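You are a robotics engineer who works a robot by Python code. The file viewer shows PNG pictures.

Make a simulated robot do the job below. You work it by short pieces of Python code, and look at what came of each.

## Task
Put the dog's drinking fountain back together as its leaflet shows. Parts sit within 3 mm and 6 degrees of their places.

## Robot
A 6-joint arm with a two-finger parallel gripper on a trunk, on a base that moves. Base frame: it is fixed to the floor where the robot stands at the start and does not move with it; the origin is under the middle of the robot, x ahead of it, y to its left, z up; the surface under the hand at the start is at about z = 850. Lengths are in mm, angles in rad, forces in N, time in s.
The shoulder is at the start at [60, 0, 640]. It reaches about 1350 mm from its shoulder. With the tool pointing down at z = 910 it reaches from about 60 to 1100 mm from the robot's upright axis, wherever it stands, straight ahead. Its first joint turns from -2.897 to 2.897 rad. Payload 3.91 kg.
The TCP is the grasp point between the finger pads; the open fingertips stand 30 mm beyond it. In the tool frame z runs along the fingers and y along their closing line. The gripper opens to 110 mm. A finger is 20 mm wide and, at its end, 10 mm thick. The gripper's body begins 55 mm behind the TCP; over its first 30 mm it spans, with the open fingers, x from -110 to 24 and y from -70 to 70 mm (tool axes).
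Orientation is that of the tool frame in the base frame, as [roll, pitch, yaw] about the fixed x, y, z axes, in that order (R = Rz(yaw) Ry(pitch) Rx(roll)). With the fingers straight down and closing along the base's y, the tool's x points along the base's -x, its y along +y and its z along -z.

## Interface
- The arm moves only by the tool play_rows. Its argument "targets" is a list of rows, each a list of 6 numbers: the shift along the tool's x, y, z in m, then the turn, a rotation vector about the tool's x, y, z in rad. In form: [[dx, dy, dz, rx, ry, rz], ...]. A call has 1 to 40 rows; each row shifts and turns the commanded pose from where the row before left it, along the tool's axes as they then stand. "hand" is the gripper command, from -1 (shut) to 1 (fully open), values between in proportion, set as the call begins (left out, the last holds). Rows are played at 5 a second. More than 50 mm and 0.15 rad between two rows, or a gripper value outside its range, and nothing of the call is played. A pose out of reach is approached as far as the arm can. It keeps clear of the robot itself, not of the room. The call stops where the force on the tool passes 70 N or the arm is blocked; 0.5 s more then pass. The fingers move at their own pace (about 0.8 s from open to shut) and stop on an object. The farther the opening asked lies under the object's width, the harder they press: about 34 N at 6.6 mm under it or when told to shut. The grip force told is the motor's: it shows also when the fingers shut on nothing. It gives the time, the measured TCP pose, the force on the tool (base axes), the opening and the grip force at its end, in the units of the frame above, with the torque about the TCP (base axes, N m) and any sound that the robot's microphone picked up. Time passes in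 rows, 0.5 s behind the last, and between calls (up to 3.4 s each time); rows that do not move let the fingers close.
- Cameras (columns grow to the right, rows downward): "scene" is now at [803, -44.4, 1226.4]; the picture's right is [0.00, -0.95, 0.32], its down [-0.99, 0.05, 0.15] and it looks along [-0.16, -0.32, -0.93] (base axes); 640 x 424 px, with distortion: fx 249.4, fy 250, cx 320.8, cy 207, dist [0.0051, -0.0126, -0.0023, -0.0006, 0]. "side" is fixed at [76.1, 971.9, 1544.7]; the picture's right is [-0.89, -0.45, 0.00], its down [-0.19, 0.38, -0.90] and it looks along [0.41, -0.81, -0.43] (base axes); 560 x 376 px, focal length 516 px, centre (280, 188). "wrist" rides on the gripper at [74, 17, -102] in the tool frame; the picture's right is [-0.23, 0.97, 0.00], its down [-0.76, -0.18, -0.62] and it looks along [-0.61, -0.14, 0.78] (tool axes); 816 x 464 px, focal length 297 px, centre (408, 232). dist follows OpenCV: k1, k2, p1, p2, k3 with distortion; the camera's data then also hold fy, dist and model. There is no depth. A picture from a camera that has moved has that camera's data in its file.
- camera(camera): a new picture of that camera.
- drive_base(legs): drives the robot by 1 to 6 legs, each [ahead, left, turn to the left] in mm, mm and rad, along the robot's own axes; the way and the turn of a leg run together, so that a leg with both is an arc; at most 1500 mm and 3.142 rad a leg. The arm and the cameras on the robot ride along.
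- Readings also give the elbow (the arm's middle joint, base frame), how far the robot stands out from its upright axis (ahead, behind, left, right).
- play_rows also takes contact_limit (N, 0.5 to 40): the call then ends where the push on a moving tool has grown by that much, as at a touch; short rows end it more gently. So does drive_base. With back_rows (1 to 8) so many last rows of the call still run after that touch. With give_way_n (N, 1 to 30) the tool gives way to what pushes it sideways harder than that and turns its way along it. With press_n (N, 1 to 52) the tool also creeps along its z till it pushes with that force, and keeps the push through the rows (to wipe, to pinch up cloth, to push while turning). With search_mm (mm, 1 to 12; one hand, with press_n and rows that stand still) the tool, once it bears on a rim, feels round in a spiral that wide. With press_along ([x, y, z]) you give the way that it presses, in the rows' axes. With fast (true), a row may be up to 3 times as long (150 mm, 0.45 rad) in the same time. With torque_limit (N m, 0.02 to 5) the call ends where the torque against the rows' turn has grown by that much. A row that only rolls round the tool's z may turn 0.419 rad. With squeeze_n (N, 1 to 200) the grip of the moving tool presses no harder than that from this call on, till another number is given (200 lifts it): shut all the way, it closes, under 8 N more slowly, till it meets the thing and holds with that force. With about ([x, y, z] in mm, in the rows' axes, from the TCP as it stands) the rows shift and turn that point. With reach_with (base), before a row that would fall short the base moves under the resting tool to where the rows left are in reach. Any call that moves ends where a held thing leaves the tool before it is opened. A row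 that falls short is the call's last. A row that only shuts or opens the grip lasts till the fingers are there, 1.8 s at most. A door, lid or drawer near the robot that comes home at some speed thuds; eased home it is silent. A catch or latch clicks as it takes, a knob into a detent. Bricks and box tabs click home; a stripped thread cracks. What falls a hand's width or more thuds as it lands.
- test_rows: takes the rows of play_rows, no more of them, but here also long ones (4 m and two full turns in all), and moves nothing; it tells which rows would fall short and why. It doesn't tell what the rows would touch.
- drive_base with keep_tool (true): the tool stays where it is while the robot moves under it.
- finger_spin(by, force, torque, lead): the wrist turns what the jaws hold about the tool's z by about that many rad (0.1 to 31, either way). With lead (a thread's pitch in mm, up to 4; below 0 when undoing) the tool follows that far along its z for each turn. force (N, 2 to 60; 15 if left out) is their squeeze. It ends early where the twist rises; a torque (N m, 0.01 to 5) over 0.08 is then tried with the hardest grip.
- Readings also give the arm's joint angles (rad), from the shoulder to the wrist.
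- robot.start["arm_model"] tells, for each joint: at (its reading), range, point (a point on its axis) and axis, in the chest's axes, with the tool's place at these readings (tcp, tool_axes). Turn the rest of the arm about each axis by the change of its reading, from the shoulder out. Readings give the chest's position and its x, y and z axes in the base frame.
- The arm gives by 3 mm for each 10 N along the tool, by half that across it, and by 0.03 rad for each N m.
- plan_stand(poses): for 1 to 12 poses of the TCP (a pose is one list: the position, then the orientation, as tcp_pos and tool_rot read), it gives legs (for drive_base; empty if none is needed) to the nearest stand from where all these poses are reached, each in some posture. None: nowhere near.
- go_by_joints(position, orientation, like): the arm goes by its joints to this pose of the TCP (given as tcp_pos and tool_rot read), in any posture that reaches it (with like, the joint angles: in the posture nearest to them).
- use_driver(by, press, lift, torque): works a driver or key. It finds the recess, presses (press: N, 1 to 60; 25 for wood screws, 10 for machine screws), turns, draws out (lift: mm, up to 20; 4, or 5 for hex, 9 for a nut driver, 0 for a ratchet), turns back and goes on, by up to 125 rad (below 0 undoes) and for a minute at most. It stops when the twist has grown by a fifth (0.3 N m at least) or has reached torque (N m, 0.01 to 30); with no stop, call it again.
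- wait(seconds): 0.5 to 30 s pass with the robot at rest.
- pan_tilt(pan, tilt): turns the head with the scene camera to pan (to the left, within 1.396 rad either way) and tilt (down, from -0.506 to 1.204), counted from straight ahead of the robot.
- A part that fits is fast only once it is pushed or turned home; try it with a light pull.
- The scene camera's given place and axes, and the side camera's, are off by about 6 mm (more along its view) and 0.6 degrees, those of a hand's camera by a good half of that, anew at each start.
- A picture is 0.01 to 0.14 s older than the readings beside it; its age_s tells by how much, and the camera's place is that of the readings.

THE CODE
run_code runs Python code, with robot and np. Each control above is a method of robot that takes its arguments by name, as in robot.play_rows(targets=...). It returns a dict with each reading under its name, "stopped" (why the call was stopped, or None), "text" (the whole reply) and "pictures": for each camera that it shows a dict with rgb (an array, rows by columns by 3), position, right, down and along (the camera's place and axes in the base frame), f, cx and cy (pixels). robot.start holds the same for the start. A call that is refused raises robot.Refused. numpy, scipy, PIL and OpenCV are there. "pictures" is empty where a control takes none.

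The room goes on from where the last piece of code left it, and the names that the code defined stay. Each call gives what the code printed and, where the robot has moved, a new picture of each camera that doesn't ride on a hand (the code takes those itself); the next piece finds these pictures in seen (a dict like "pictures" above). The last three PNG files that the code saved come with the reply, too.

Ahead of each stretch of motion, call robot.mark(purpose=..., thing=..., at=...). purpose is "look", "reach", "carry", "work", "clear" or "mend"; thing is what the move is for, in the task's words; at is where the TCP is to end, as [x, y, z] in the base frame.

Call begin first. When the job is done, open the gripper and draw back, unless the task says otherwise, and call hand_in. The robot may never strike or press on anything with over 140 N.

Request:
begin()

```text
The code runs in /workdir/runs/start0.
time: 0.0
tcp_pos: [709.5, -12.2, 1191.0]
tool_rot: [-3.14, -0.002, 3.14]
ft_force: [0.0, -0.6, 0.6]
moment: [0.0, -0.03, 0.01]
gripper_width: 110.0
gripper_force: 0.0
joint angles: [0.019, 0.133, 0.0, 1.196, -0.003, 1.812, -0.021]
elbow: [183.4, -4.8, 1222.8]
robot x, y, heading: [-1.4, 3.7, -0.0]
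stands out: [830.0, 305.0, 305.0, 305.0]
chest position: [61.6, -0.2, 640.3]
chest axes: [[1.0, 0.0, -0.0036], [0.0, 1.0, 0.0001], [0.0036, -0.0001, 1.0]]
head pan, tilt: [-0.325, 0.162]
at 0 s; pictures: scene, side
```

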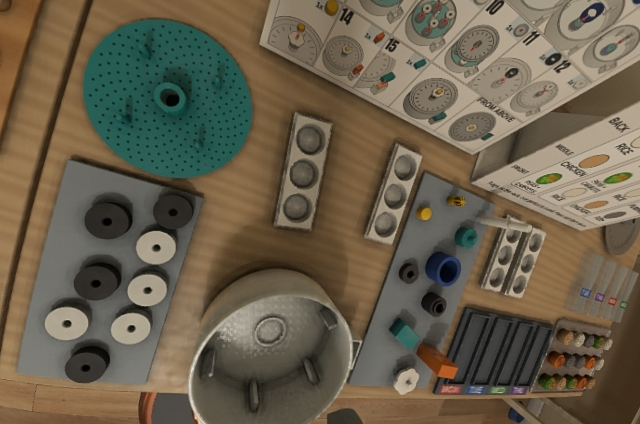

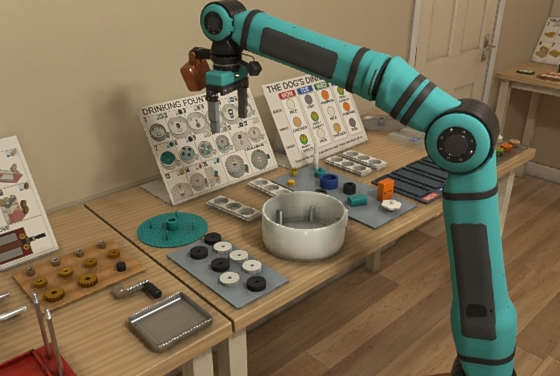

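```python
from PIL import Image
import json
print(robot.start.keys())
for k,v in robot.start.items():
    if k not in('pictures','text'): print(k,v)
def save(p,name,scale=1):
    im=Image.fromarray(p['rgb'])
    if scale!=1: im=im.resize((int(im.width*scale),int(im.height*scale)),Image.LANCZOS)
    im.save(name)
P={}
for c in ['scene','side','wrist']:
    r=robot.camera(camera=c)
    p=r['pictures'][c]; P[c]=p
    print(c,{k:v for k,v in p.items() if k!='rgb'})
    save(p,c+'0.png',2)
```

```text
dict_keys(['stopped', 'text', 'time', 'tcp_pos', 'tool_rot', 'ft_force', 'moment', 'gripper_width', 'gripper_force', 'joint angles', 'elbow', 'robot x, y, heading', 'stands out', 'chest position', 'chest axes', 'head pan, tilt', 'pictures', 'arm_model'])
stopped None
time 0.0
tcp_pos [709.5, -12.2, 1191.0]
tool_rot [-3.14, -0.002, 3.14]
ft_force [0.0, -0.6, 0.6]
moment [0.0, -0.03, 0.01]
gripper_width 110.0
gripper_force 0.0
joint angles [0.019, 0.133, 0.0, 1.196, -0.003, 1.812, -0.021]
elbow [183.4, -4.8, 1222.8]
robot x, y, heading [-1.4, 3.7, -0.0]
stands out [830.0, 305.0, 305.0, 305.0]
chest position [61.6, -0.2, 640.3]
chest axes [[1.0, 0.0, -0.0036], [0.0, 1.0, 0.0001], [0.0036, -0.0001, 1.0]]
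head pan, tilt [-0.325, 0.162]
arm_model {'at': [0.0192, 0.13247, 0.0, 1.19555, -0.00262, 1.81113, -0.02007], 'range': [[-2.86234, 2.86234], [-1.46608, 2.05949], [0.0, 0.0], [0.03491, 2.56563], [-2.86234, 2.86234], [-2.00713, 2.00713], [-3.00197, 3.00197]], 'point': [[-1.8, 0.0, -149.3], [-2.3, 0.0, 0.7], [20.6, -0.4, 177.1], [119.8, -2.3, 582.7], [278.3, -5.4, 670.2], [639.1, -12.3, 760.9], [639.5, -12.5, 690.9]], 'axis': [[0.0036, -0.0001, -1.0], [0.0193, 0.9998, 0.0], [0.0, 0.0, 0.0], [0.0193, 0.9998, 0.0], [0.9696, -0.0187, 0.2438], [0.0199, 0.9998, -0.0026], [0.006, -0.0027, -1.0]], 'slides': [False, False, False, False, False, False, False], 'tcp': [640.3, -12.9, 555.9], 'tool_axes': [[-1.0, -0.0002, -0.006], [-0.0002, 1.0, -0.0027], [0.006, -0.0027, -1.0]]}
scene {'position': array([ 803. ,  -44.4, 1226.4]), 'right': array([ 6.000e-04, -9.469e-01,  3.215e-01]), 'down': array([-0.9867,  0.0517,  0.1541]), 'along': array([-0.1626, -0.3173, -0.9343]), 'f': 249.4, 'cx': 320.8, 'cy': 207.0, 'fy': 250.0, 'dist': array([ 0.0051, -0.0126, -0.0023, -0.0006,  0.    ]), 'model': 'radial', 'age_s': 0.088}
side {'position': array([  76.1,  971.9, 1544.7]), 'right': array([-0.8922, -0.4517,  0.    ]), 'down': array([-0.193 ,  0.3813, -0.9041]), 'along': array([ 0.4083, -0.8066, -0.4274]), 'f': 516.5, 'cx': 280.0, 'cy': 188.0, 'age_s': 0.085}
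wrist {'position': array([ 634.8,    4.7, 1292. ]), 'right': array([ 0.2278,  0.9737, -0.0018]), 'down': array([ 0.7619, -0.1771,  0.6231]), 'along': array([ 0.6063, -0.1433, -0.7822]), 'f': 297.2, 'cx': 408.0, 'cy': 232.0, 'age_s': 0.07}
at 0 s; pictures: scene0.png, side0.png, wrist0.png
```

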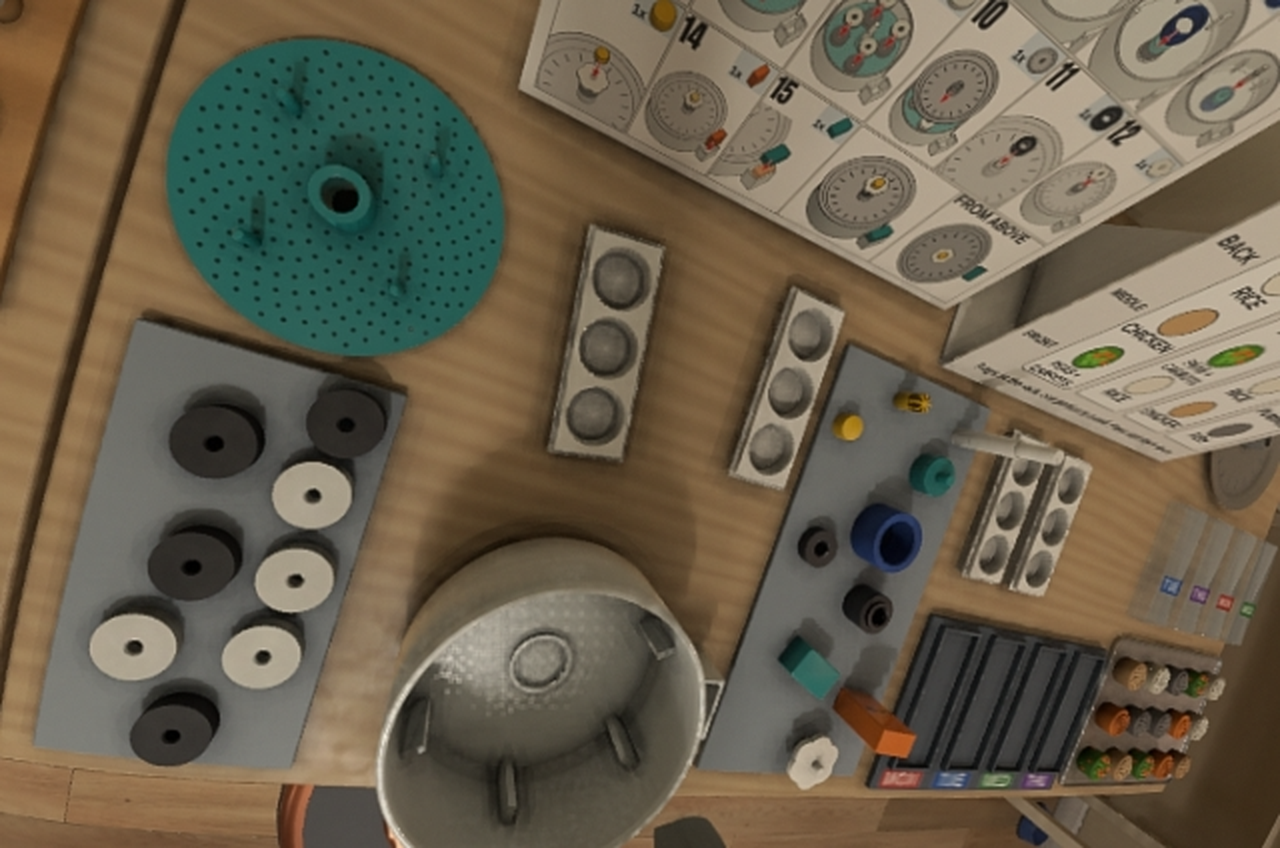

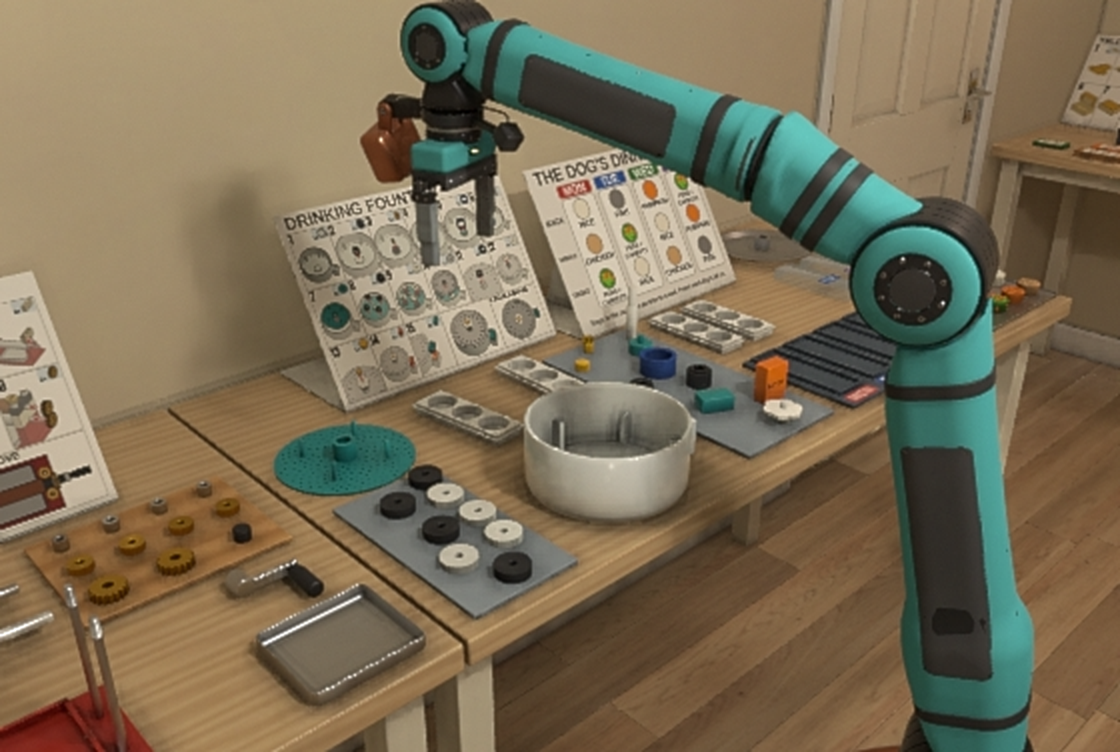

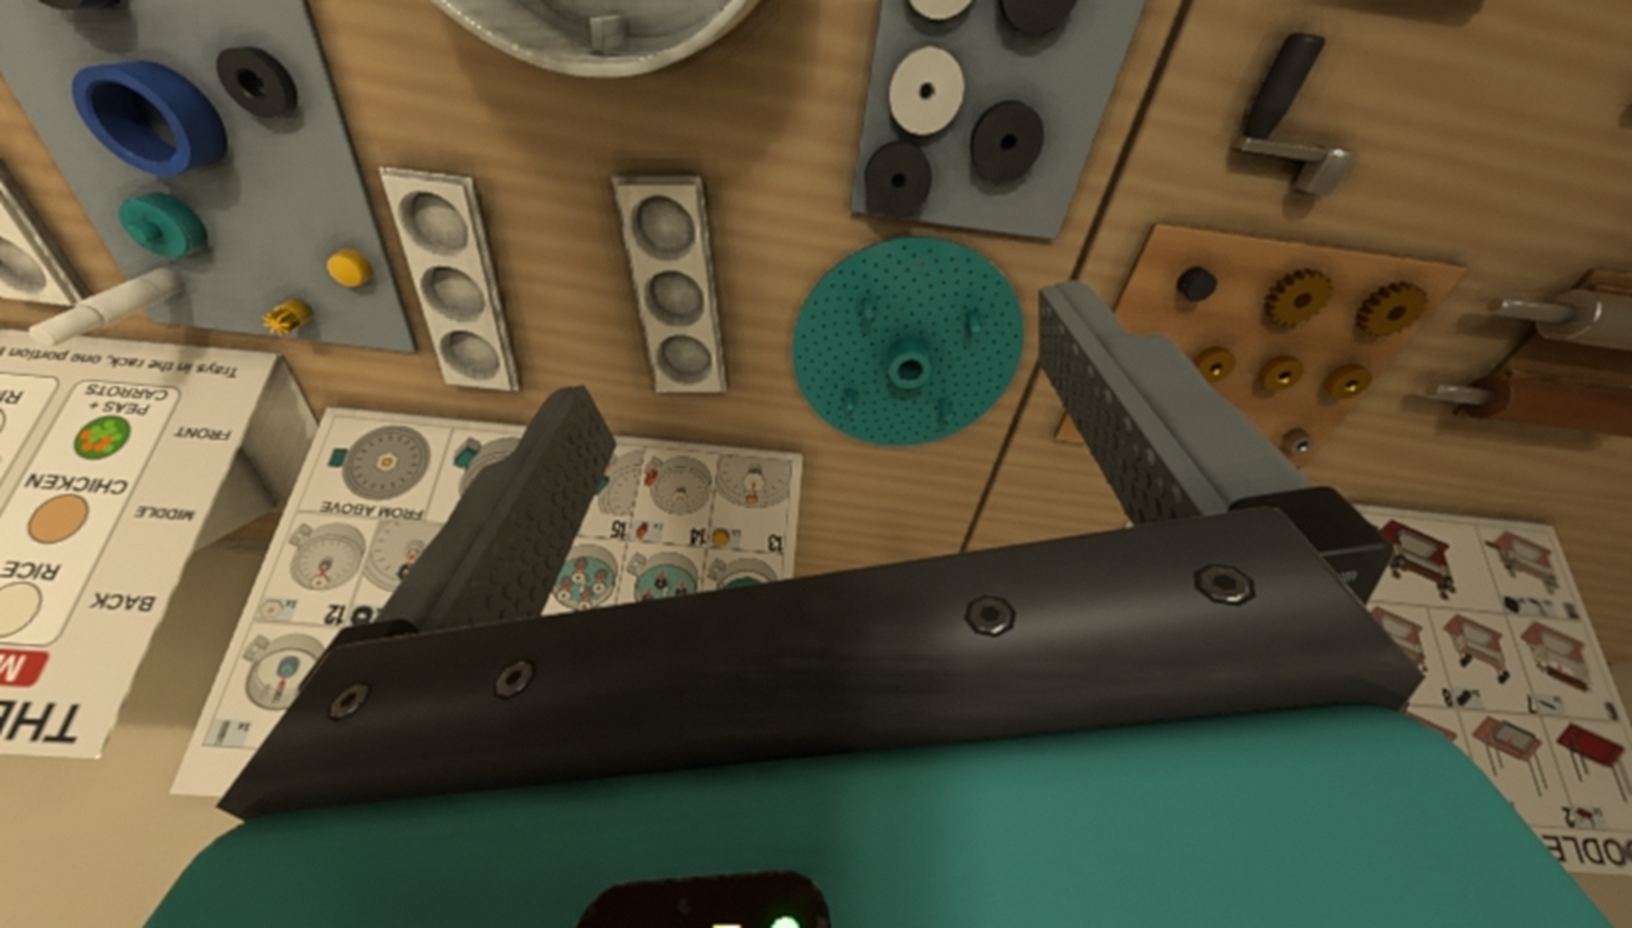

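```python
import cv2
from scipy.spatial.transform import Rotation as Rot
def ray(p,u,v):
    f=p['f'];fy=p.get('fy',f)
    if 'dist' in p:
        K=np.array([[f,0,p['cx']],[0,fy,p['cy']],[0,0,1.]])
        xy=cv2.undistortPoints(np.array([[[u,v]]],float),K,np.array(p['dist'],float))[0,0]
    else: xy=[(u-p['cx'])/f,(v-p['cy'])/fy]
    d=xy[0]*np.array(p['right'])+xy[1]*np.array(p['down'])+np.array(p['along'])
    return d/np.linalg.norm(d)
def onz(p,u,v,z):
    d=ray(p,u,v);o=np.array(p['position']);return o+d*(z-o[2])/d[2]
def proj(p,X):
    X=np.asarray(X,float);d=X-np.array(p['position'])
    zc=d@np.array(p['along']);x=d@np.array(p['right'])/zc;y=d@np.array(p['down'])/zc
    if 'dist' in p:
        k1,k2,p1,p2,k3=p['dist'];r2=x*x+y*y;s=1+k1*r2+k2*r2*r2+k3*r2**3
        x,y=x*s+2*p1*x*y+p2*(r2+2*x*x),y*s+p1*(r2+2*y*y)+2*p2*x*y
    return np.stack([p['cx']+p['f']*x,p['cy']+p.get('fy',p['f'])*y],-1)
def tri(obs):
    A=np.zeros((3,3));b=np.zeros(3)
    for p,u,v in obs:
        d=ray(p,u,v);M=np.eye(3)-np.outer(d,d);A+=M;b+=M@np.array(p['position'])
    X=np.linalg.solve(A,b)
    return X,[np.round(proj(p,X)-[u,v],1) for p,u,v in obs]
np.set_printoptions(precision=2,suppress=True)
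print(tri([(P['scene'],260,45),(P['side'],174,205),(P['wrist'],401,227)]))
print(tri([(P['scene'],473,154),(P['side'],278,167),(P['wrist'],163,204)]))
print(tri([(P['side'],138,108),]+[(P['side'],138,108),(P['wrist'],87,396)]))
robot.mark(purpose='look',thing='leaflet',at=[709.5,-12.2,1191.0])
r=robot.pan_tilt(pan=-0.3,tilt=-0.506)
print(r['text'])
p=robot.camera(camera='scene')['pictures']['scene'];P['s1']=p
print({k:v for k,v in p.items() if k!='rgb'})
save(p,'s1.png',2)
```

```text
(array([959.5 , -85.3 , 855.34]), [array([0.5, 1.4]), array([-0.4,  0. ]), array([0.1, 0.3])])
(array([ 823.1 , -490.51,  846.72]), [array([-0.3,  1.3]), array([0.3, 0.5]), array([0.7, 2.2])])
(array([   3.81, 1048.77, 1598.  ]), [array([  7.5, 102.2]), array([  7.5, 102.2]), array([-15.,  19.])])
time: 1.4
tcp_pos: [709.8, -12.3, 1190.7]
tool_rot: [-3.14, -0.002, 3.14]
ft_force: [0.7, 0.5, 0.3]
moment: [0.02, 0.02, 0.01]
gripper_width: 110.0
gripper_force: 0.1
joint angles: [0.019, 0.133, 0.0, 1.196, -0.003, 1.812, -0.021]
elbow: [186.3, -2.8, 1219.1]
robot x, y, heading: [-1.4, 3.7, -0.0]
stands out: [872.0, 305.0, 305.0, 305.0]
chest position: [61.6, -0.2, 640.3]
chest axes: [[1.0, 0.0, -0.0036], [0.0, 1.0, 0.0001], [0.0036, -0.0001, 1.0]]
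head pan, tilt: [-0.3, -0.497]
{'position': array([ 861.9,  -34.4, 1250.3]), 'right': array([ 0.  , -0.95,  0.3 ]), 'down': array([-0.88, -0.14, -0.45]), 'along': array([ 0.48, -0.26, -0.84]), 'f': 249.4, 'cx': 320.8, 'cy': 207.0, 'fy': 250.0, 'dist': array([ 0.01, -0.01, -0.  , -0.  ,  0.  ]), 'model': 'radial', 'age_s': 0.092}
at 1 s; pictures: scene, side, s1.png
```

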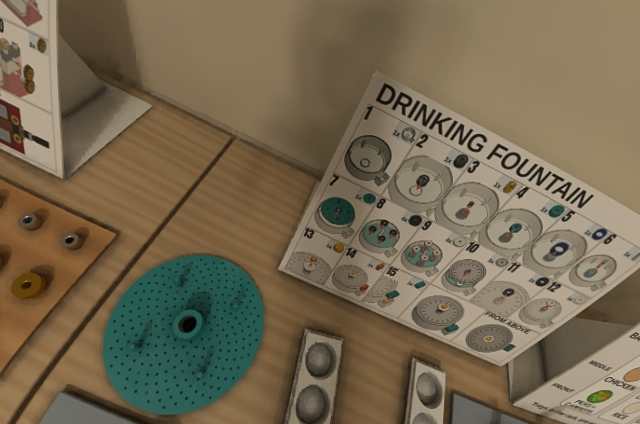

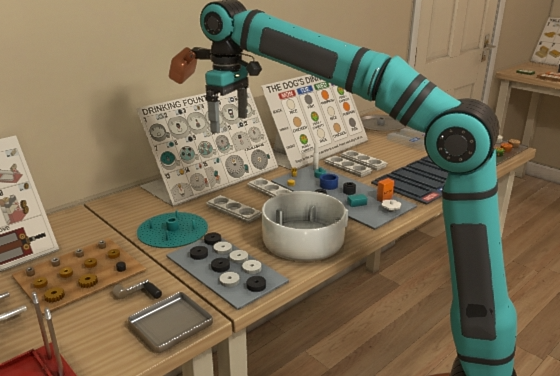

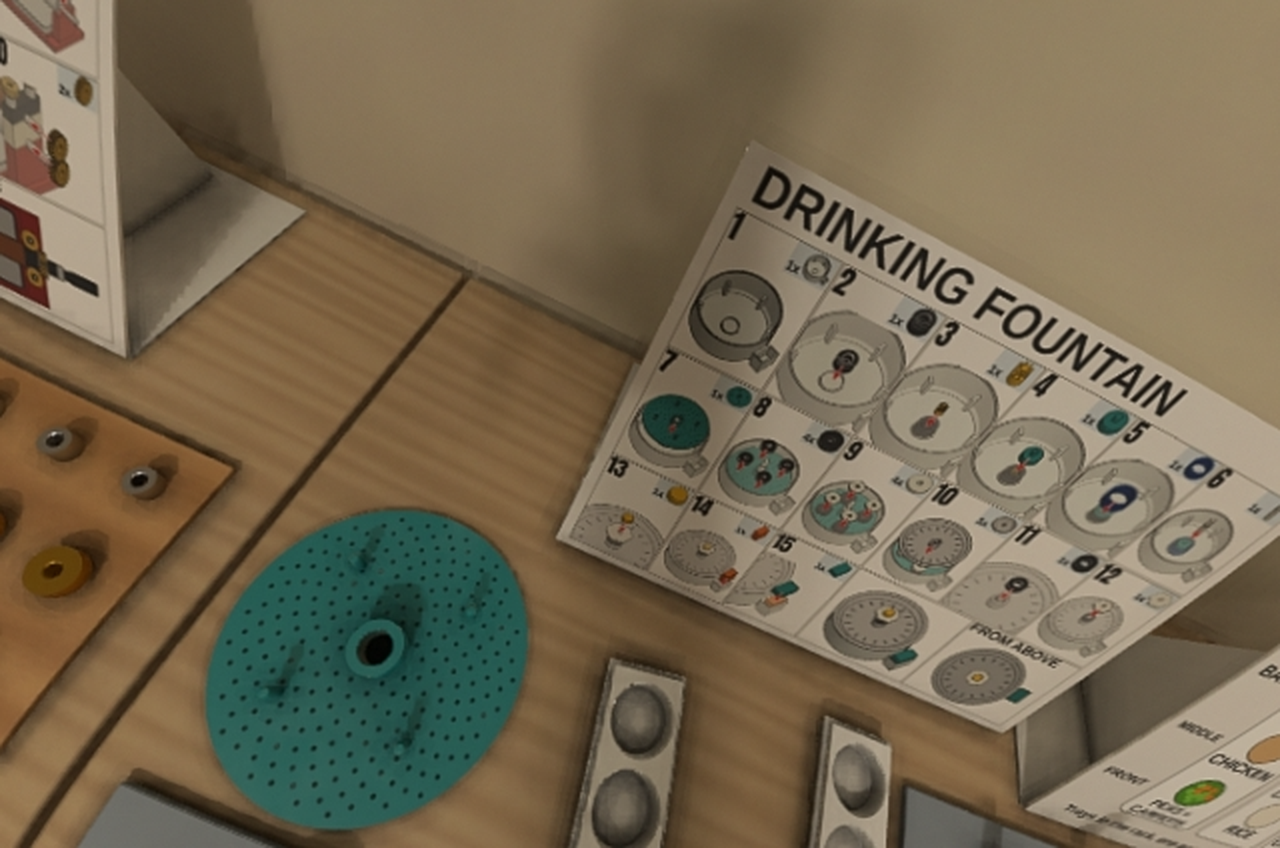

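```python
np.set_printoptions(precision=3,suppress=True)
def grab(c,n=6):
    ims=[]
    for i in range(n):
        p=robot.camera(camera=c)['pictures'][c];ims.append(p['rgb'].astype(np.float32))
    p=dict(p);p['f32']=np.mean(ims,0);p['rgb']=np.clip(p['f32']+.5,0,255).astype(np.uint8);p['sd']=float(np.std(ims,0).mean())
    return p
P['s1']=grab('scene',8);print(P['s1']['sd'])
P['side']=grab('side',8);print(P['side']['sd'])
P['wrist']=grab('wrist',8);print(P['wrist']['sd'])
BL,e=tri([(P['scene'],260,45),(P['side'],174,205),(P['wrist'],401,227),(P['s1'],278.5,269.5)]);print(BL,e)
BR,e=tri([(P['scene'],473,154),(P['side'],278,167),(P['wrist'],163,204),(P['s1'],501,366)]);print(BR,e)
TL,e=tri([(P['side'],138,108),(P['s1'],375,70.5)]);print(TL,e)
def rect(p,O,ex,ey,w,h,s):
    xs,ys=np.meshgrid(np.arange(int(w*s))/s,np.arange(int(h*s))/s)
    X=O+xs[...,None]*ex+ys[...,None]*ey
    uv=proj(p,X).astype(np.float32)
    return cv2.remap(p['rgb'],uv[...,0],uv[...,1],cv2.INTER_CUBIC)
ex=(BR-BL)/np.linalg.norm(BR-BL);ey=BL-TL;ey-=ex*(ey@ex);H=np.linalg.norm(ey);ey/=H;W=np.linalg.norm(BR-BL)
print(W,H,ex,ey)
LEAF=(BL-ey*H,ex,ey,W,H)
im=rect(P['s1'],*LEAF,4)
Image.fromarray(np.clip(im*1.4,0,255).astype(np.uint8)).save('leaf.png')
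print(robot.camera(camera='scene')['text'])
```

```text
0.6903700828552246
0.7459120154380798
3.7189414501190186
[961.04  -86.606 853.841] [array([1.3, 0.8]), array([-0.5,  0.2]), array([-0.4,  0.7]), array([-1.1,  0.9])]
[ 822.786 -491.513  847.659] [array([0.5, 1.5]), array([0.5, 0.2]), array([-0.3,  2.6]), array([-2.9, -0.6])]
[1093.996 -130.659 1119.163] [array([-0.5, -0.6]), array([-0.5,  2.6])]
427.9038904510897 299.97959469053285 [-0.323 -0.946 -0.014] [-0.438  0.163 -0.884]
taken
at 1 s; pictures: leaf.png
```

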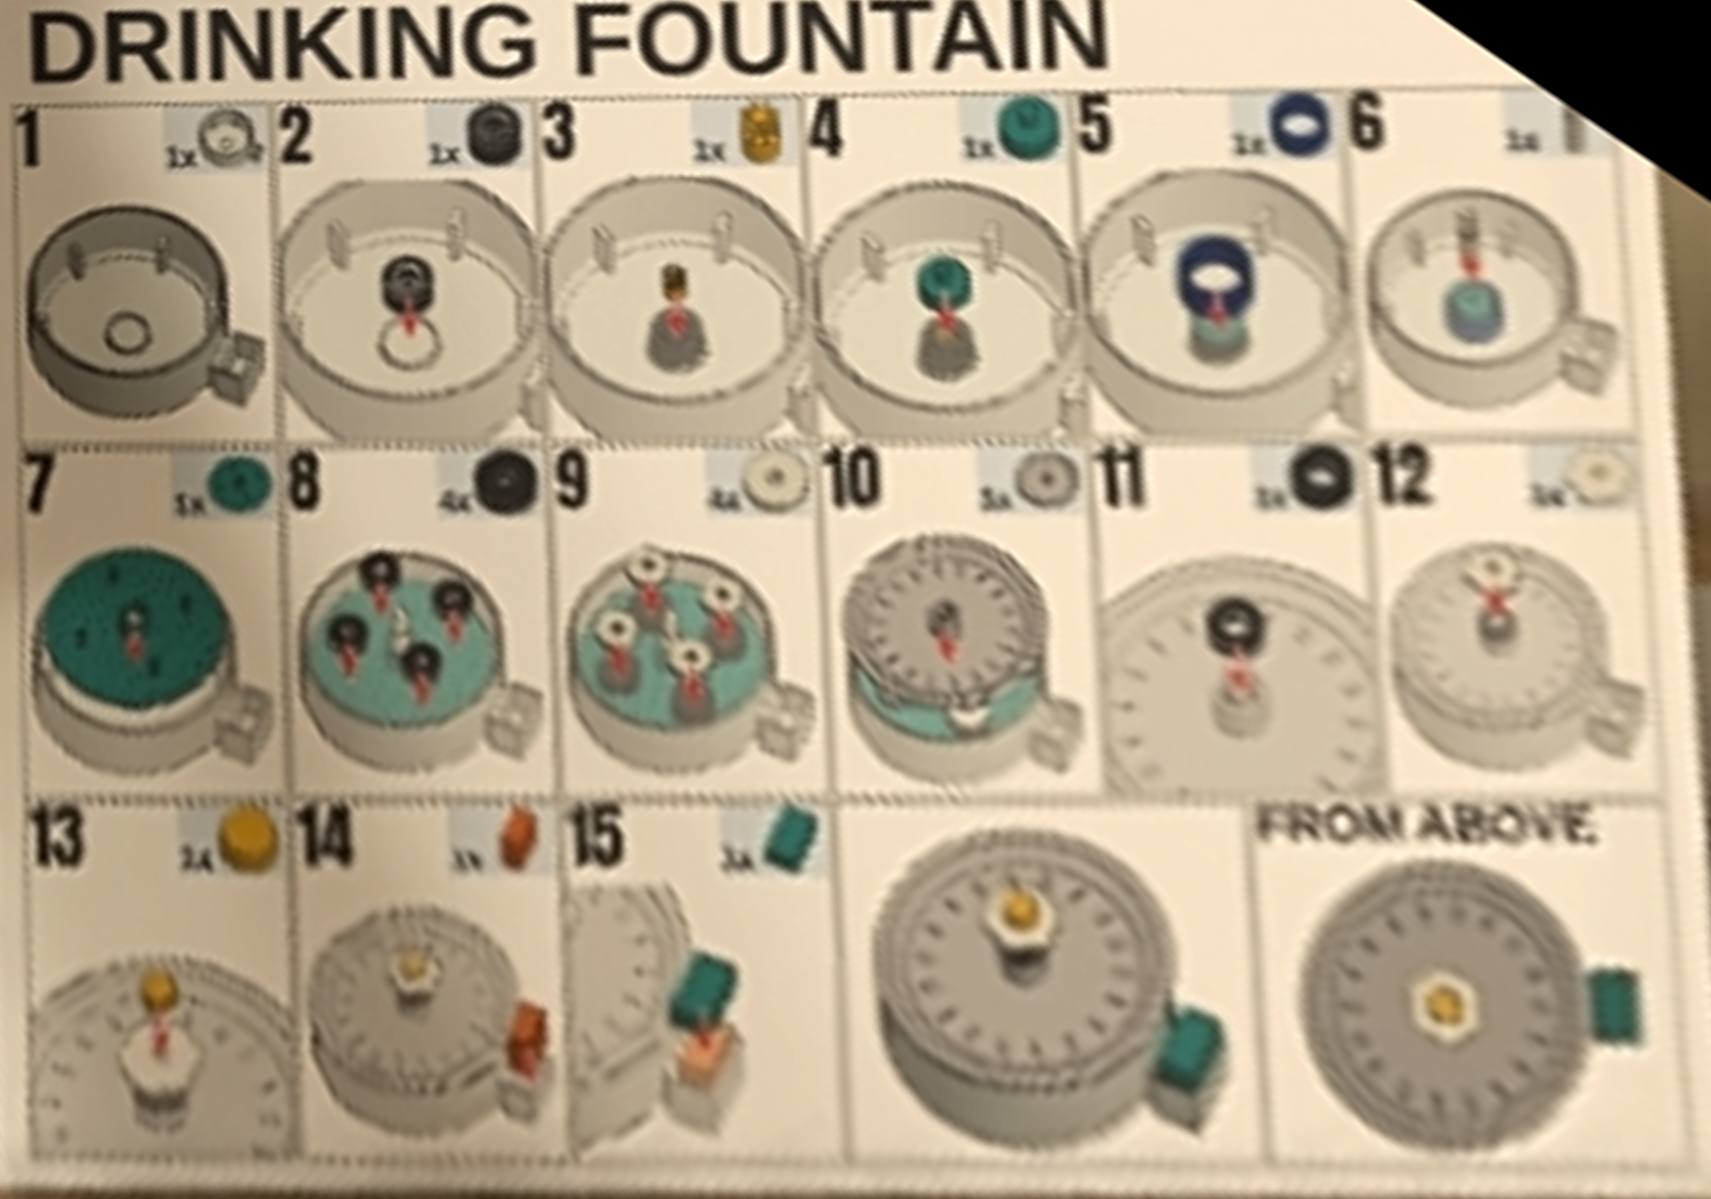

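```python
from PIL import ImageDraw
def crop(p,u0,v0,u1,v1,s,name=None,gain=1.3,pts=None,grid=10,gamma=1.0):
    a=p.get('f32',p['rgb']).astype(np.float32)
    us,vs=np.meshgrid(u0+(np.arange(int((u1-u0)*s))+.5)/s,v0+(np.arange(int((v1-v0)*s))+.5)/s)
    im=cv2.remap(a,us.astype(np.float32),vs.astype(np.float32),cv2.INTER_CUBIC)
    im=np.clip(im*gain,0,255); im=255*(im/255)**gamma
    im=Image.fromarray(im.astype(np.uint8));d=ImageDraw.Draw(im)
    if grid:
        for u in range(int(np.ceil(u0/grid))*grid,int(u1),grid):
            d.line([((u-u0)*s,0),((u-u0)*s,8)],fill=(255,255,0));d.text(((u-u0)*s+2,8),str(u),fill=(255,255,0))
        for v in range(int(np.ceil(v0/grid))*grid,int(v1),grid):
            d.line([(0,(v-v0)*s),(8,(v-v0)*s)],fill=(255,255,0));d.text((10,(v-v0)*s-5),str(v),fill=(255,255,0))
    if pts is not None:
        for q in np.reshape(pts,(-1,2)):
            x,y=(q[0]-u0)*s,(q[1]-v0)*s;d.ellipse([x-1,y-1,x+1,y+1],fill=(255,0,0))
    if name: im.save(name)
    return im
crop(P['side'],250,130,430,270,8,'a.png')
crop(P['scene'],370,170,550,410,6,'b.png',gain=1.6)
crop(P['side'],160,0,300,145,7,'c.png')
```

```text
at 1 s; pictures: a.png, b.png, c.png
```

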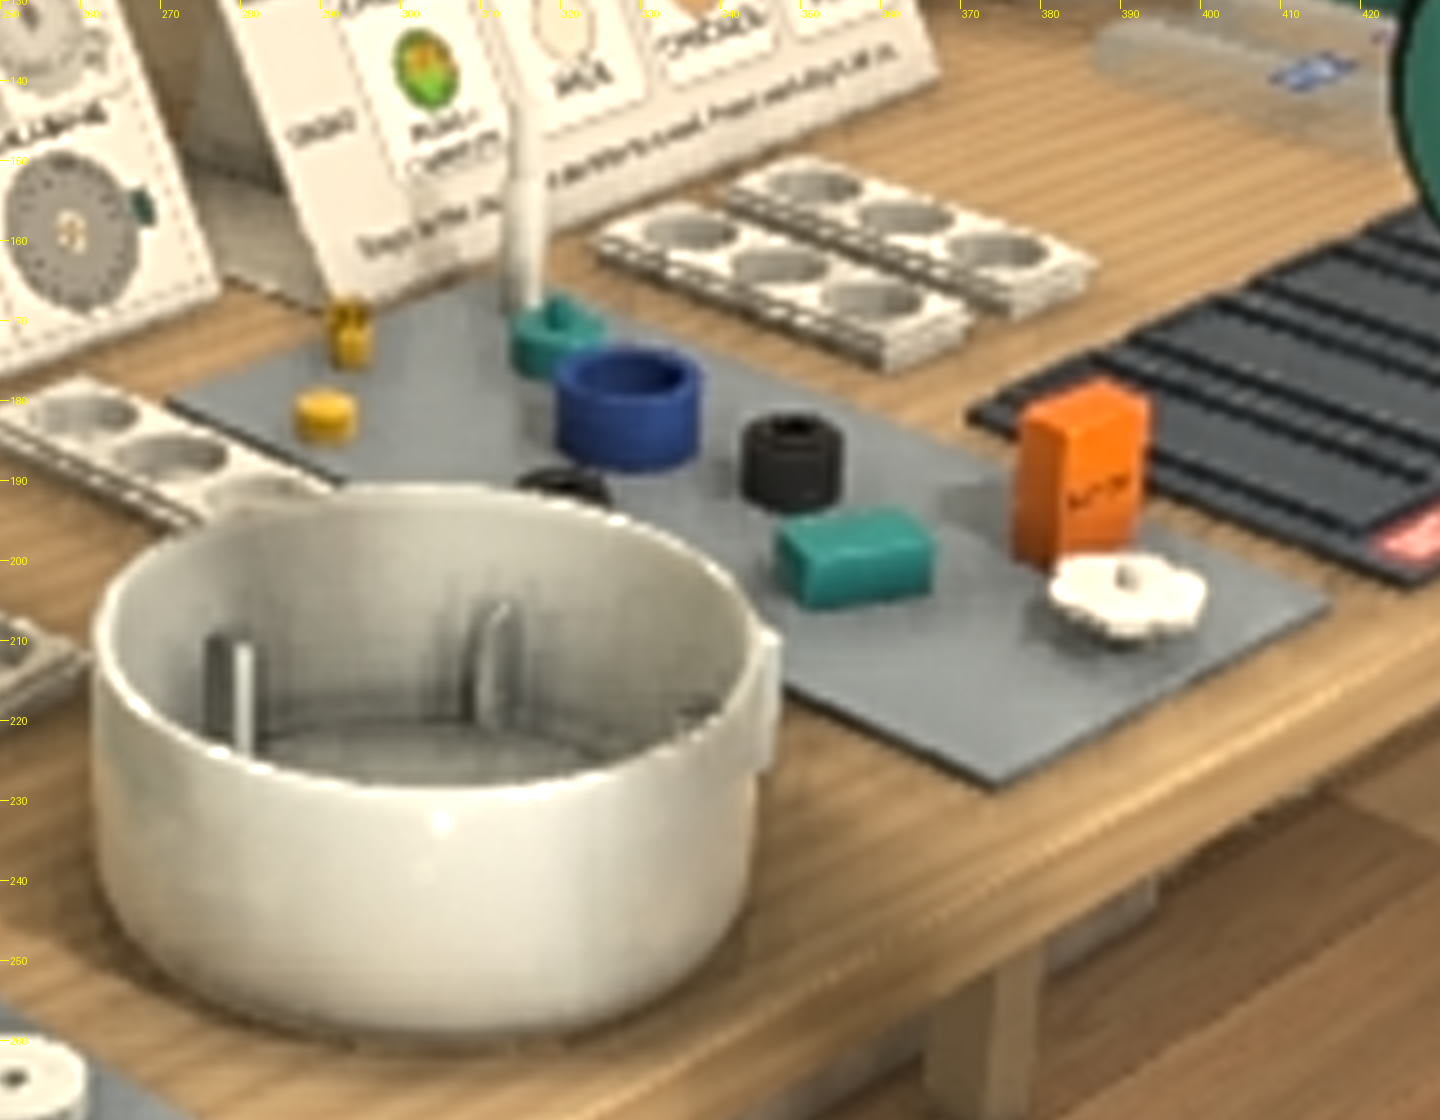

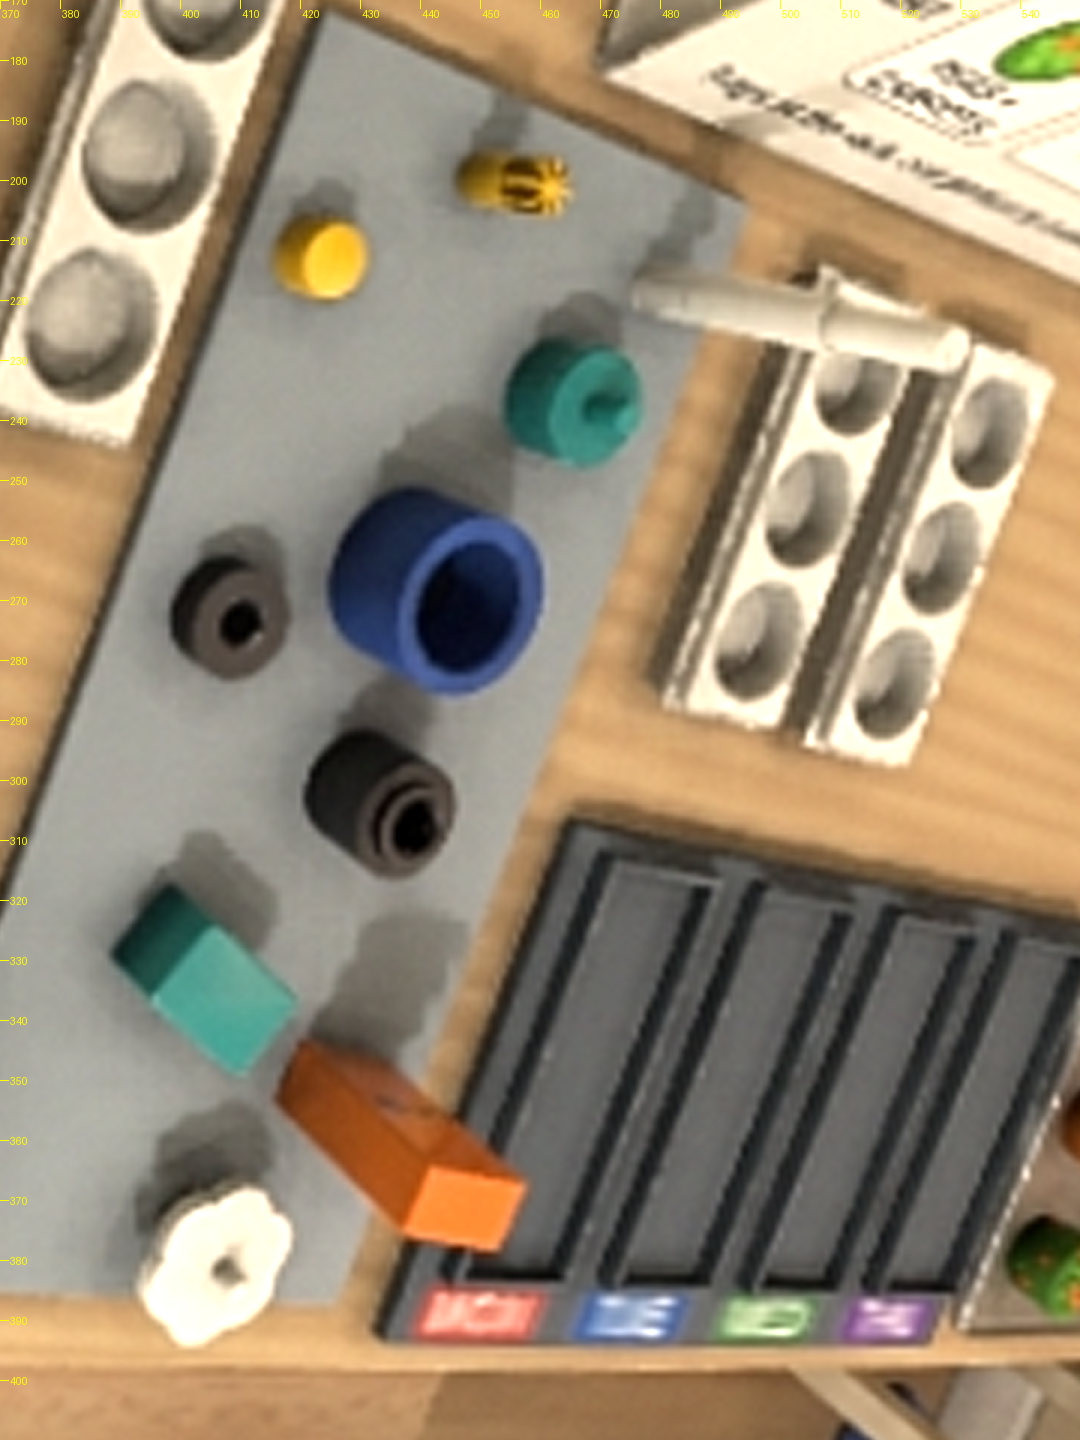

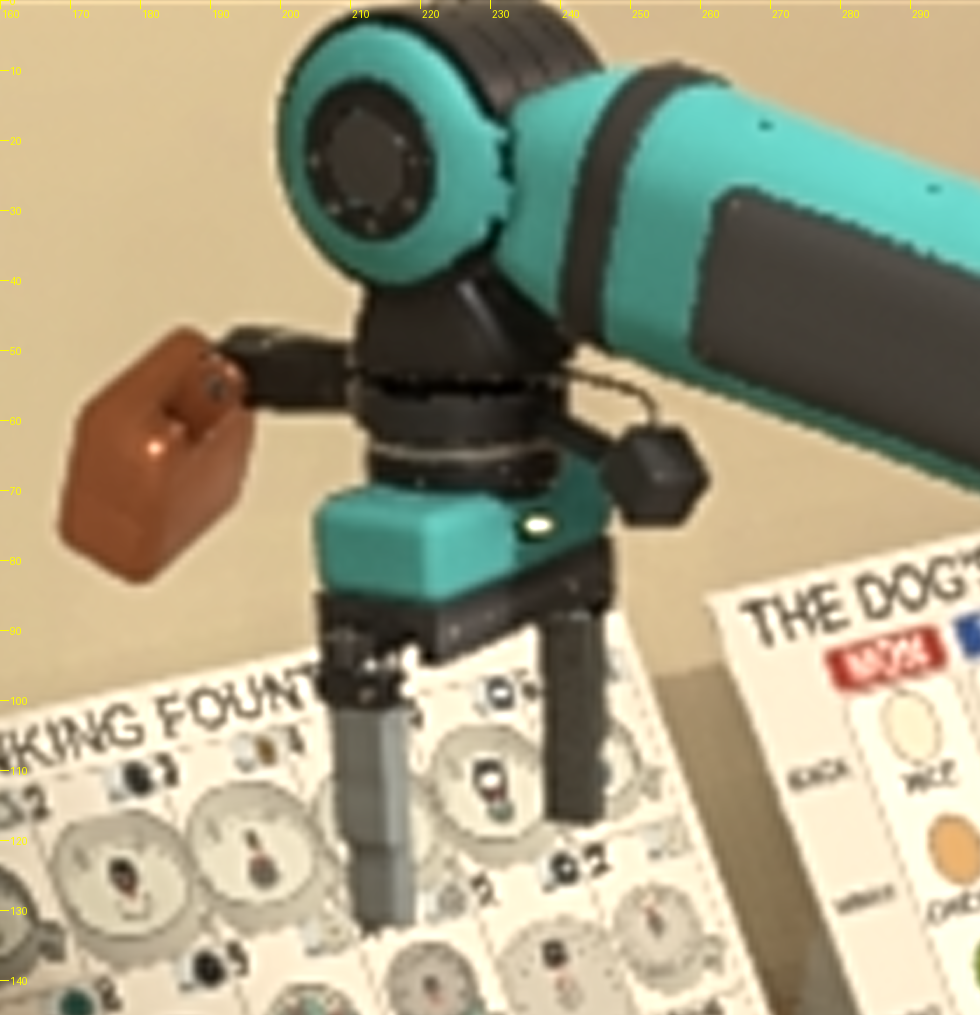

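```python
S,D,Wr=P['scene'],P['side'],P['wrist']
np.set_printoptions(precision=1,suppress=True)
for n,o in dict(pump=[(S,438.3,307),(D,349.3,183.3)],imp=[(S,462,201),(D,293.7,168),(Wr,140,160)],cover=[(S,473.5,238.5),(D,319.5,167.5),(Wr,68,117)],
  sleeve=[(S,448,270.3),(D,328.5,176.5),(Wr,66,61)],tube=[(S,529,228),(D,316,139.5),(Wr,20,166)],ring=[(S,409.5,273.5),(Wr,125,40)],cap=[(S,425.5,213),(D,290.5,180.7),(Wr,173.5,134.5)],
  flower=[(S,408,381.5),(D,391,201.5)],bat=[(S,447,371.5),(D,385.5,180.5)],bcov=[(S,407.3,336.5),(D,357,196.5)],
  hub=[(S,170,98),(D,172,220),(Wr,455,184.5),(P['s1'],187.5,324.5)],matc1=[(S,424,172),(D,270.5,180),(Wr,207,175)],matc2=[(S,349,385),(D,374.5,228)],matc3=[(S,426,387),(D,416.3,205)],
  m2a=[(S,69,159),(D,166.5,256),(Wr,527,119)],m2b=[(S,18,372),(D,238,307)],m2c=[(S,147,383),(D,288,281.5)]).items():
    print(n,*tri(o))
# bowl rim
for z in (930,940,950):
    print(z,[onz(D,u,v,z) for u,v in [(262,209),(345.5,209),(304,228.8),(304,190.3)]])
print(onz(S,270,331,853))
print(onz(D,381,123,860),onz(S,622,235,860))
crop(D,340,90,440,160,10,'a.png')
crop(S,180,250,380,424,6,'b.png',gain=1.5)
crop(S,570,190,640,300,10,'c.png',gain=1.8)
```

```text
pump [ 534.8 -401.5  882.2] [array([0.6, 0.4]), array([-0.2,  0.4])]
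imp [ 735.8 -432.2  881.1] [array([-1.4,  2. ]), array([0.3, 0.8]), array([-0.2,  4.2])]
cover [ 660.9 -473.   882.3] [array([0.2, 2.1]), array([0.6, 0.6]), array([3.3, 4.4])]
sleeve [ 605.9 -412.8  884.9] [array([-0.1,  2. ]), array([0.4, 0.7]), array([2.2, 4.8])]
tube [ 693.4 -507.8  956.3] [array([1.1, 4. ]), array([-0.2,  2.4]), array([-0.2,  7.1])]
ring [ 596.1 -355.3  847.5] [array([-0.4, -0. ]), array([-0.6,  0.2])]
cap [ 715.5 -366.2  866.9] [array([-0.4,  1.8]), array([0.3, 0.7]), array([0.6, 3.4])]
flower [ 387.4 -342.6  880.9] [array([0.2, 0.2]), array([-0. ,  0.2])]
bat [ 423.3 -400.1  916.1] [array([0. , 0.1]), array([0. , 0.1])]
bcov [ 486.1 -335.2  878.4] [array([0., 0.]), array([0., 0.])]
hub [880.   22.4 877.6] [array([0.8, 0.5]), array([0. , 0.2]), array([-0.3,  0.5]), array([-1.1,  0.1])]
matc1 [ 788.7 -370.4  852.9] [array([0.3, 1.7]), array([0.4, 0.6]), array([1.4, 2.7])]
matc2 [ 395.3 -225.6  854.4] [array([-1., -1.]), array([ 0.6, -0.7])]
matc3 [ 327.8 -412.7  853.7] [array([-0.9, -0.7]), array([ 0.4, -0.6])]
m2a [810.1 139.5 852.5] [array([0.1, 0.2]), array([-0.2, -0. ]), array([-0.2, -0.2])]
m2b [548.4 232.7 856.1] [array([-0.4, -0.3]), array([ 0.3, -0. ])]
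m2c [496.4  94.9 851.2] [array([-1.5, -1.6]), array([ 1.3, -0.6])]
930 [array([647.6, -54.9, 930. ]), array([ 456.6, -151.6,  930. ]), array([509.4, -10.8, 930. ]), array([ 597.6, -204.8,  930. ])]
940 [array([638.3, -38.2, 940. ]), array([ 450.4, -133.4,  940. ]), array([502.3,   5.2, 940. ]), array([ 589.1, -185.7,  940. ])]
950 [array([629. , -21.5, 950. ]), array([ 444.2, -115.1,  950. ]), array([495.3,  21.1, 950. ]), array([ 580.6, -166.6,  950. ])]
[538.6 -84.3 853. ]
[  639.6 -1086.7   860. ] [  605.8 -1094.7   860. ]
at 1 s; pictures: a.png, b.png, c.png
```

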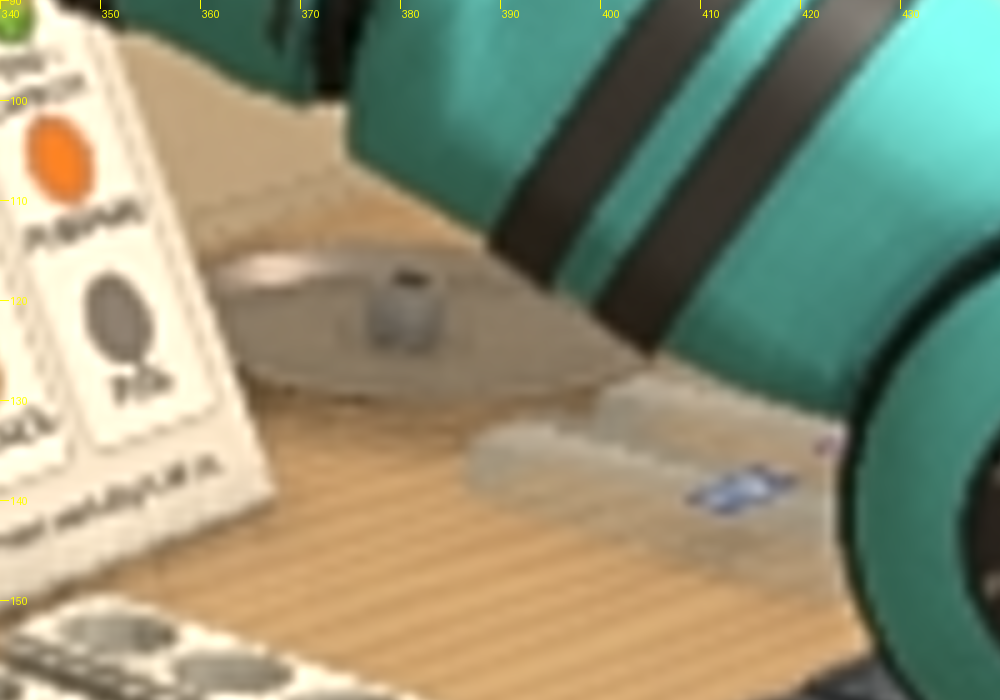

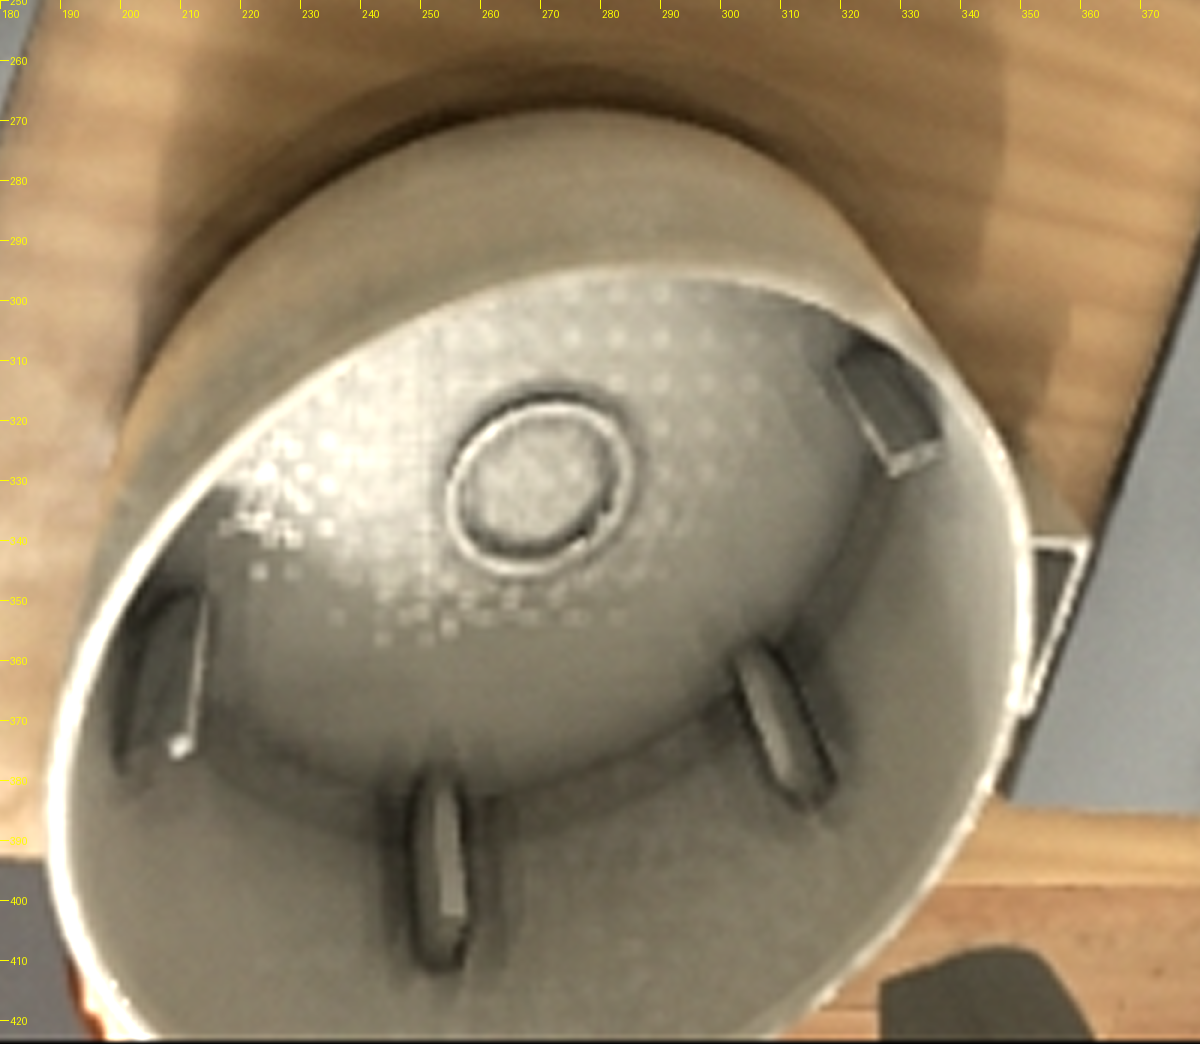

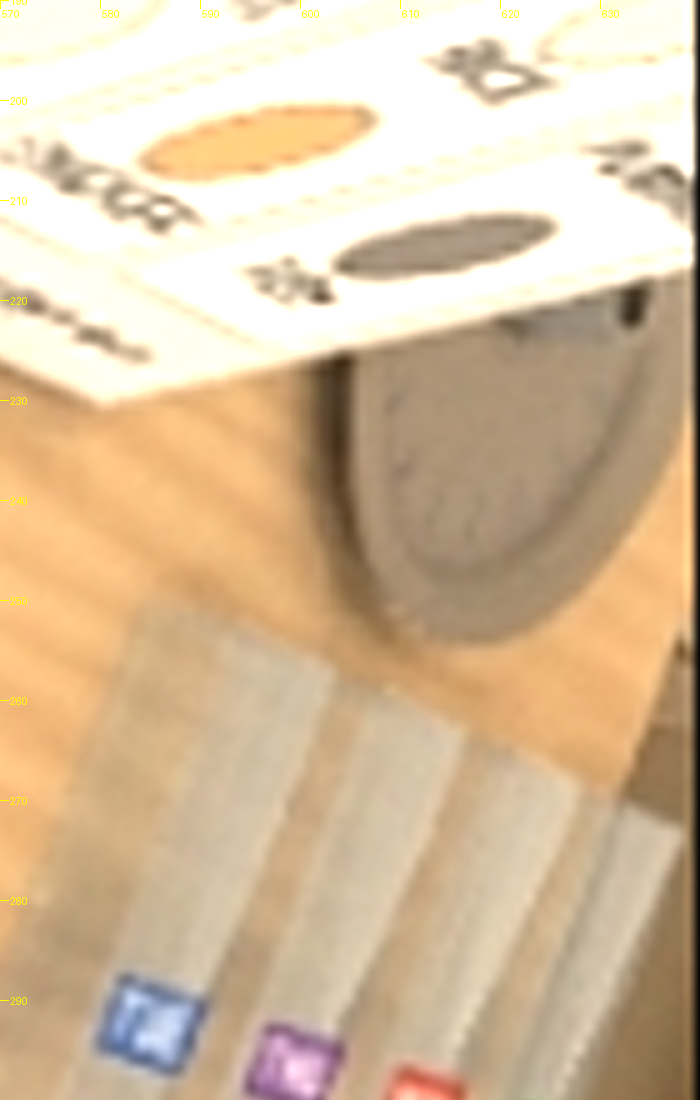

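```python
import pickle
OBS={}
LAST={'r':r}
def snap(name,cams=('scene','wrist'),n=4):
    out=[]
    for c in cams:
        p=grab(c,n if c!='wrist' else 2*n);p['cam']=c;p['name']=name
        p['tcp']=np.array(LAST['r']['tcp_pos']);p['rot']=np.array(LAST['r']['tool_rot']);p['width']=LAST['r']['gripper_width']
        OBS[name+'_'+c[0:2]]=p;out.append(p)
    return out
for k,c,nm in [('scene','scene','a_sc'),('s1','scene','b_sc'),('wrist','wrist','b_wr'),('side','side','b_si')]:
    P[k]['cam']=c;P[k]['tcp']=np.array((robot.start if k=='scene' else r)['tcp_pos']);P[k]['rot']=np.array(r['tool_rot']);OBS[nm]=P[k]
robot.mark(purpose='look',thing='fountain bowl and parts',at=[709.5,-12.2,1191.0])
r=robot.pan_tilt(pan=0.0,tilt=0.5);LAST['r']=r
print(r['text'])
s,w,d=snap('c',('scene','wrist','side'))
np.set_printoptions(precision=4,suppress=True)
print({k:v for k,v in s.items() if k not in('rgb','f32')})
print({k:v for k,v in w.items() if k not in('rgb','f32')})
save(s,'a.png',2)
crop(d,160,0,300,145,7,'c.png')
```

```text
time: 3.1
tcp_pos: [709.8, -12.3, 1190.8]
tool_rot: [-3.14, -0.002, 3.14]
ft_force: [-0.4, 0.0, 0.0]
moment: [-0.01, -0.02, -0.01]
gripper_width: 110.0
gripper_force: 0.0
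joint angles: [0.019, 0.133, 0.0, 1.196, -0.003, 1.812, -0.021]
elbow: [186.3, -2.8, 1219.1]
robot x, y, heading: [-1.4, 3.7, -0.0]
stands out: [820.0, 305.0, 305.0, 305.0]
chest position: [61.6, -0.2, 640.3]
chest axes: [[1.0, 0.0, -0.0036], [0.0, 1.0, 0.0], [0.0036, 0.0, 1.0]]
head pan, tilt: [-0.002, 0.497]
{'position': array([ 770.3,  -13.1, 1223.4]), 'right': array([ 0.0002, -1.    ,  0.0041]), 'down': array([-0.8777,  0.0018,  0.4792]), 'along': array([-0.4792, -0.0037, -0.8777]), 'f': 249.4, 'cx': 320.8, 'cy': 207.0, 'fy': 250.0, 'dist': array([ 0.0051, -0.0126, -0.0023, -0.0006,  0.    ]), 'model': 'radial', 'age_s': 0.091, 'sd': 0.6033995151519775, 'cam': 'scene', 'name': 'c', 'tcp': array([ 709.8,  -12.3, 1190.8]), 'rot': array([-3.14 , -0.002,  3.14 ]), 'width': 110.0}
{'position': array([ 635.2,    4.6, 1291.9]), 'right': array([ 0.2278,  0.9737, -0.002 ]), 'down': array([ 0.7625, -0.1772,  0.6223]), 'along': array([ 0.6055, -0.1433, -0.7828]), 'f': 297.2, 'cx': 408.0, 'cy': 232.0, 'age_s': 0.074, 'sd': 3.8157379627227783, 'cam': 'wrist', 'name': 'c', 'tcp': array([ 709.8,  -12.3, 1190.8]), 'rot': array([-3.14 , -0.002,  3.14 ]), 'width': 110.0}
at 3 s; pictures: scene, side, a.png, c.png
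```

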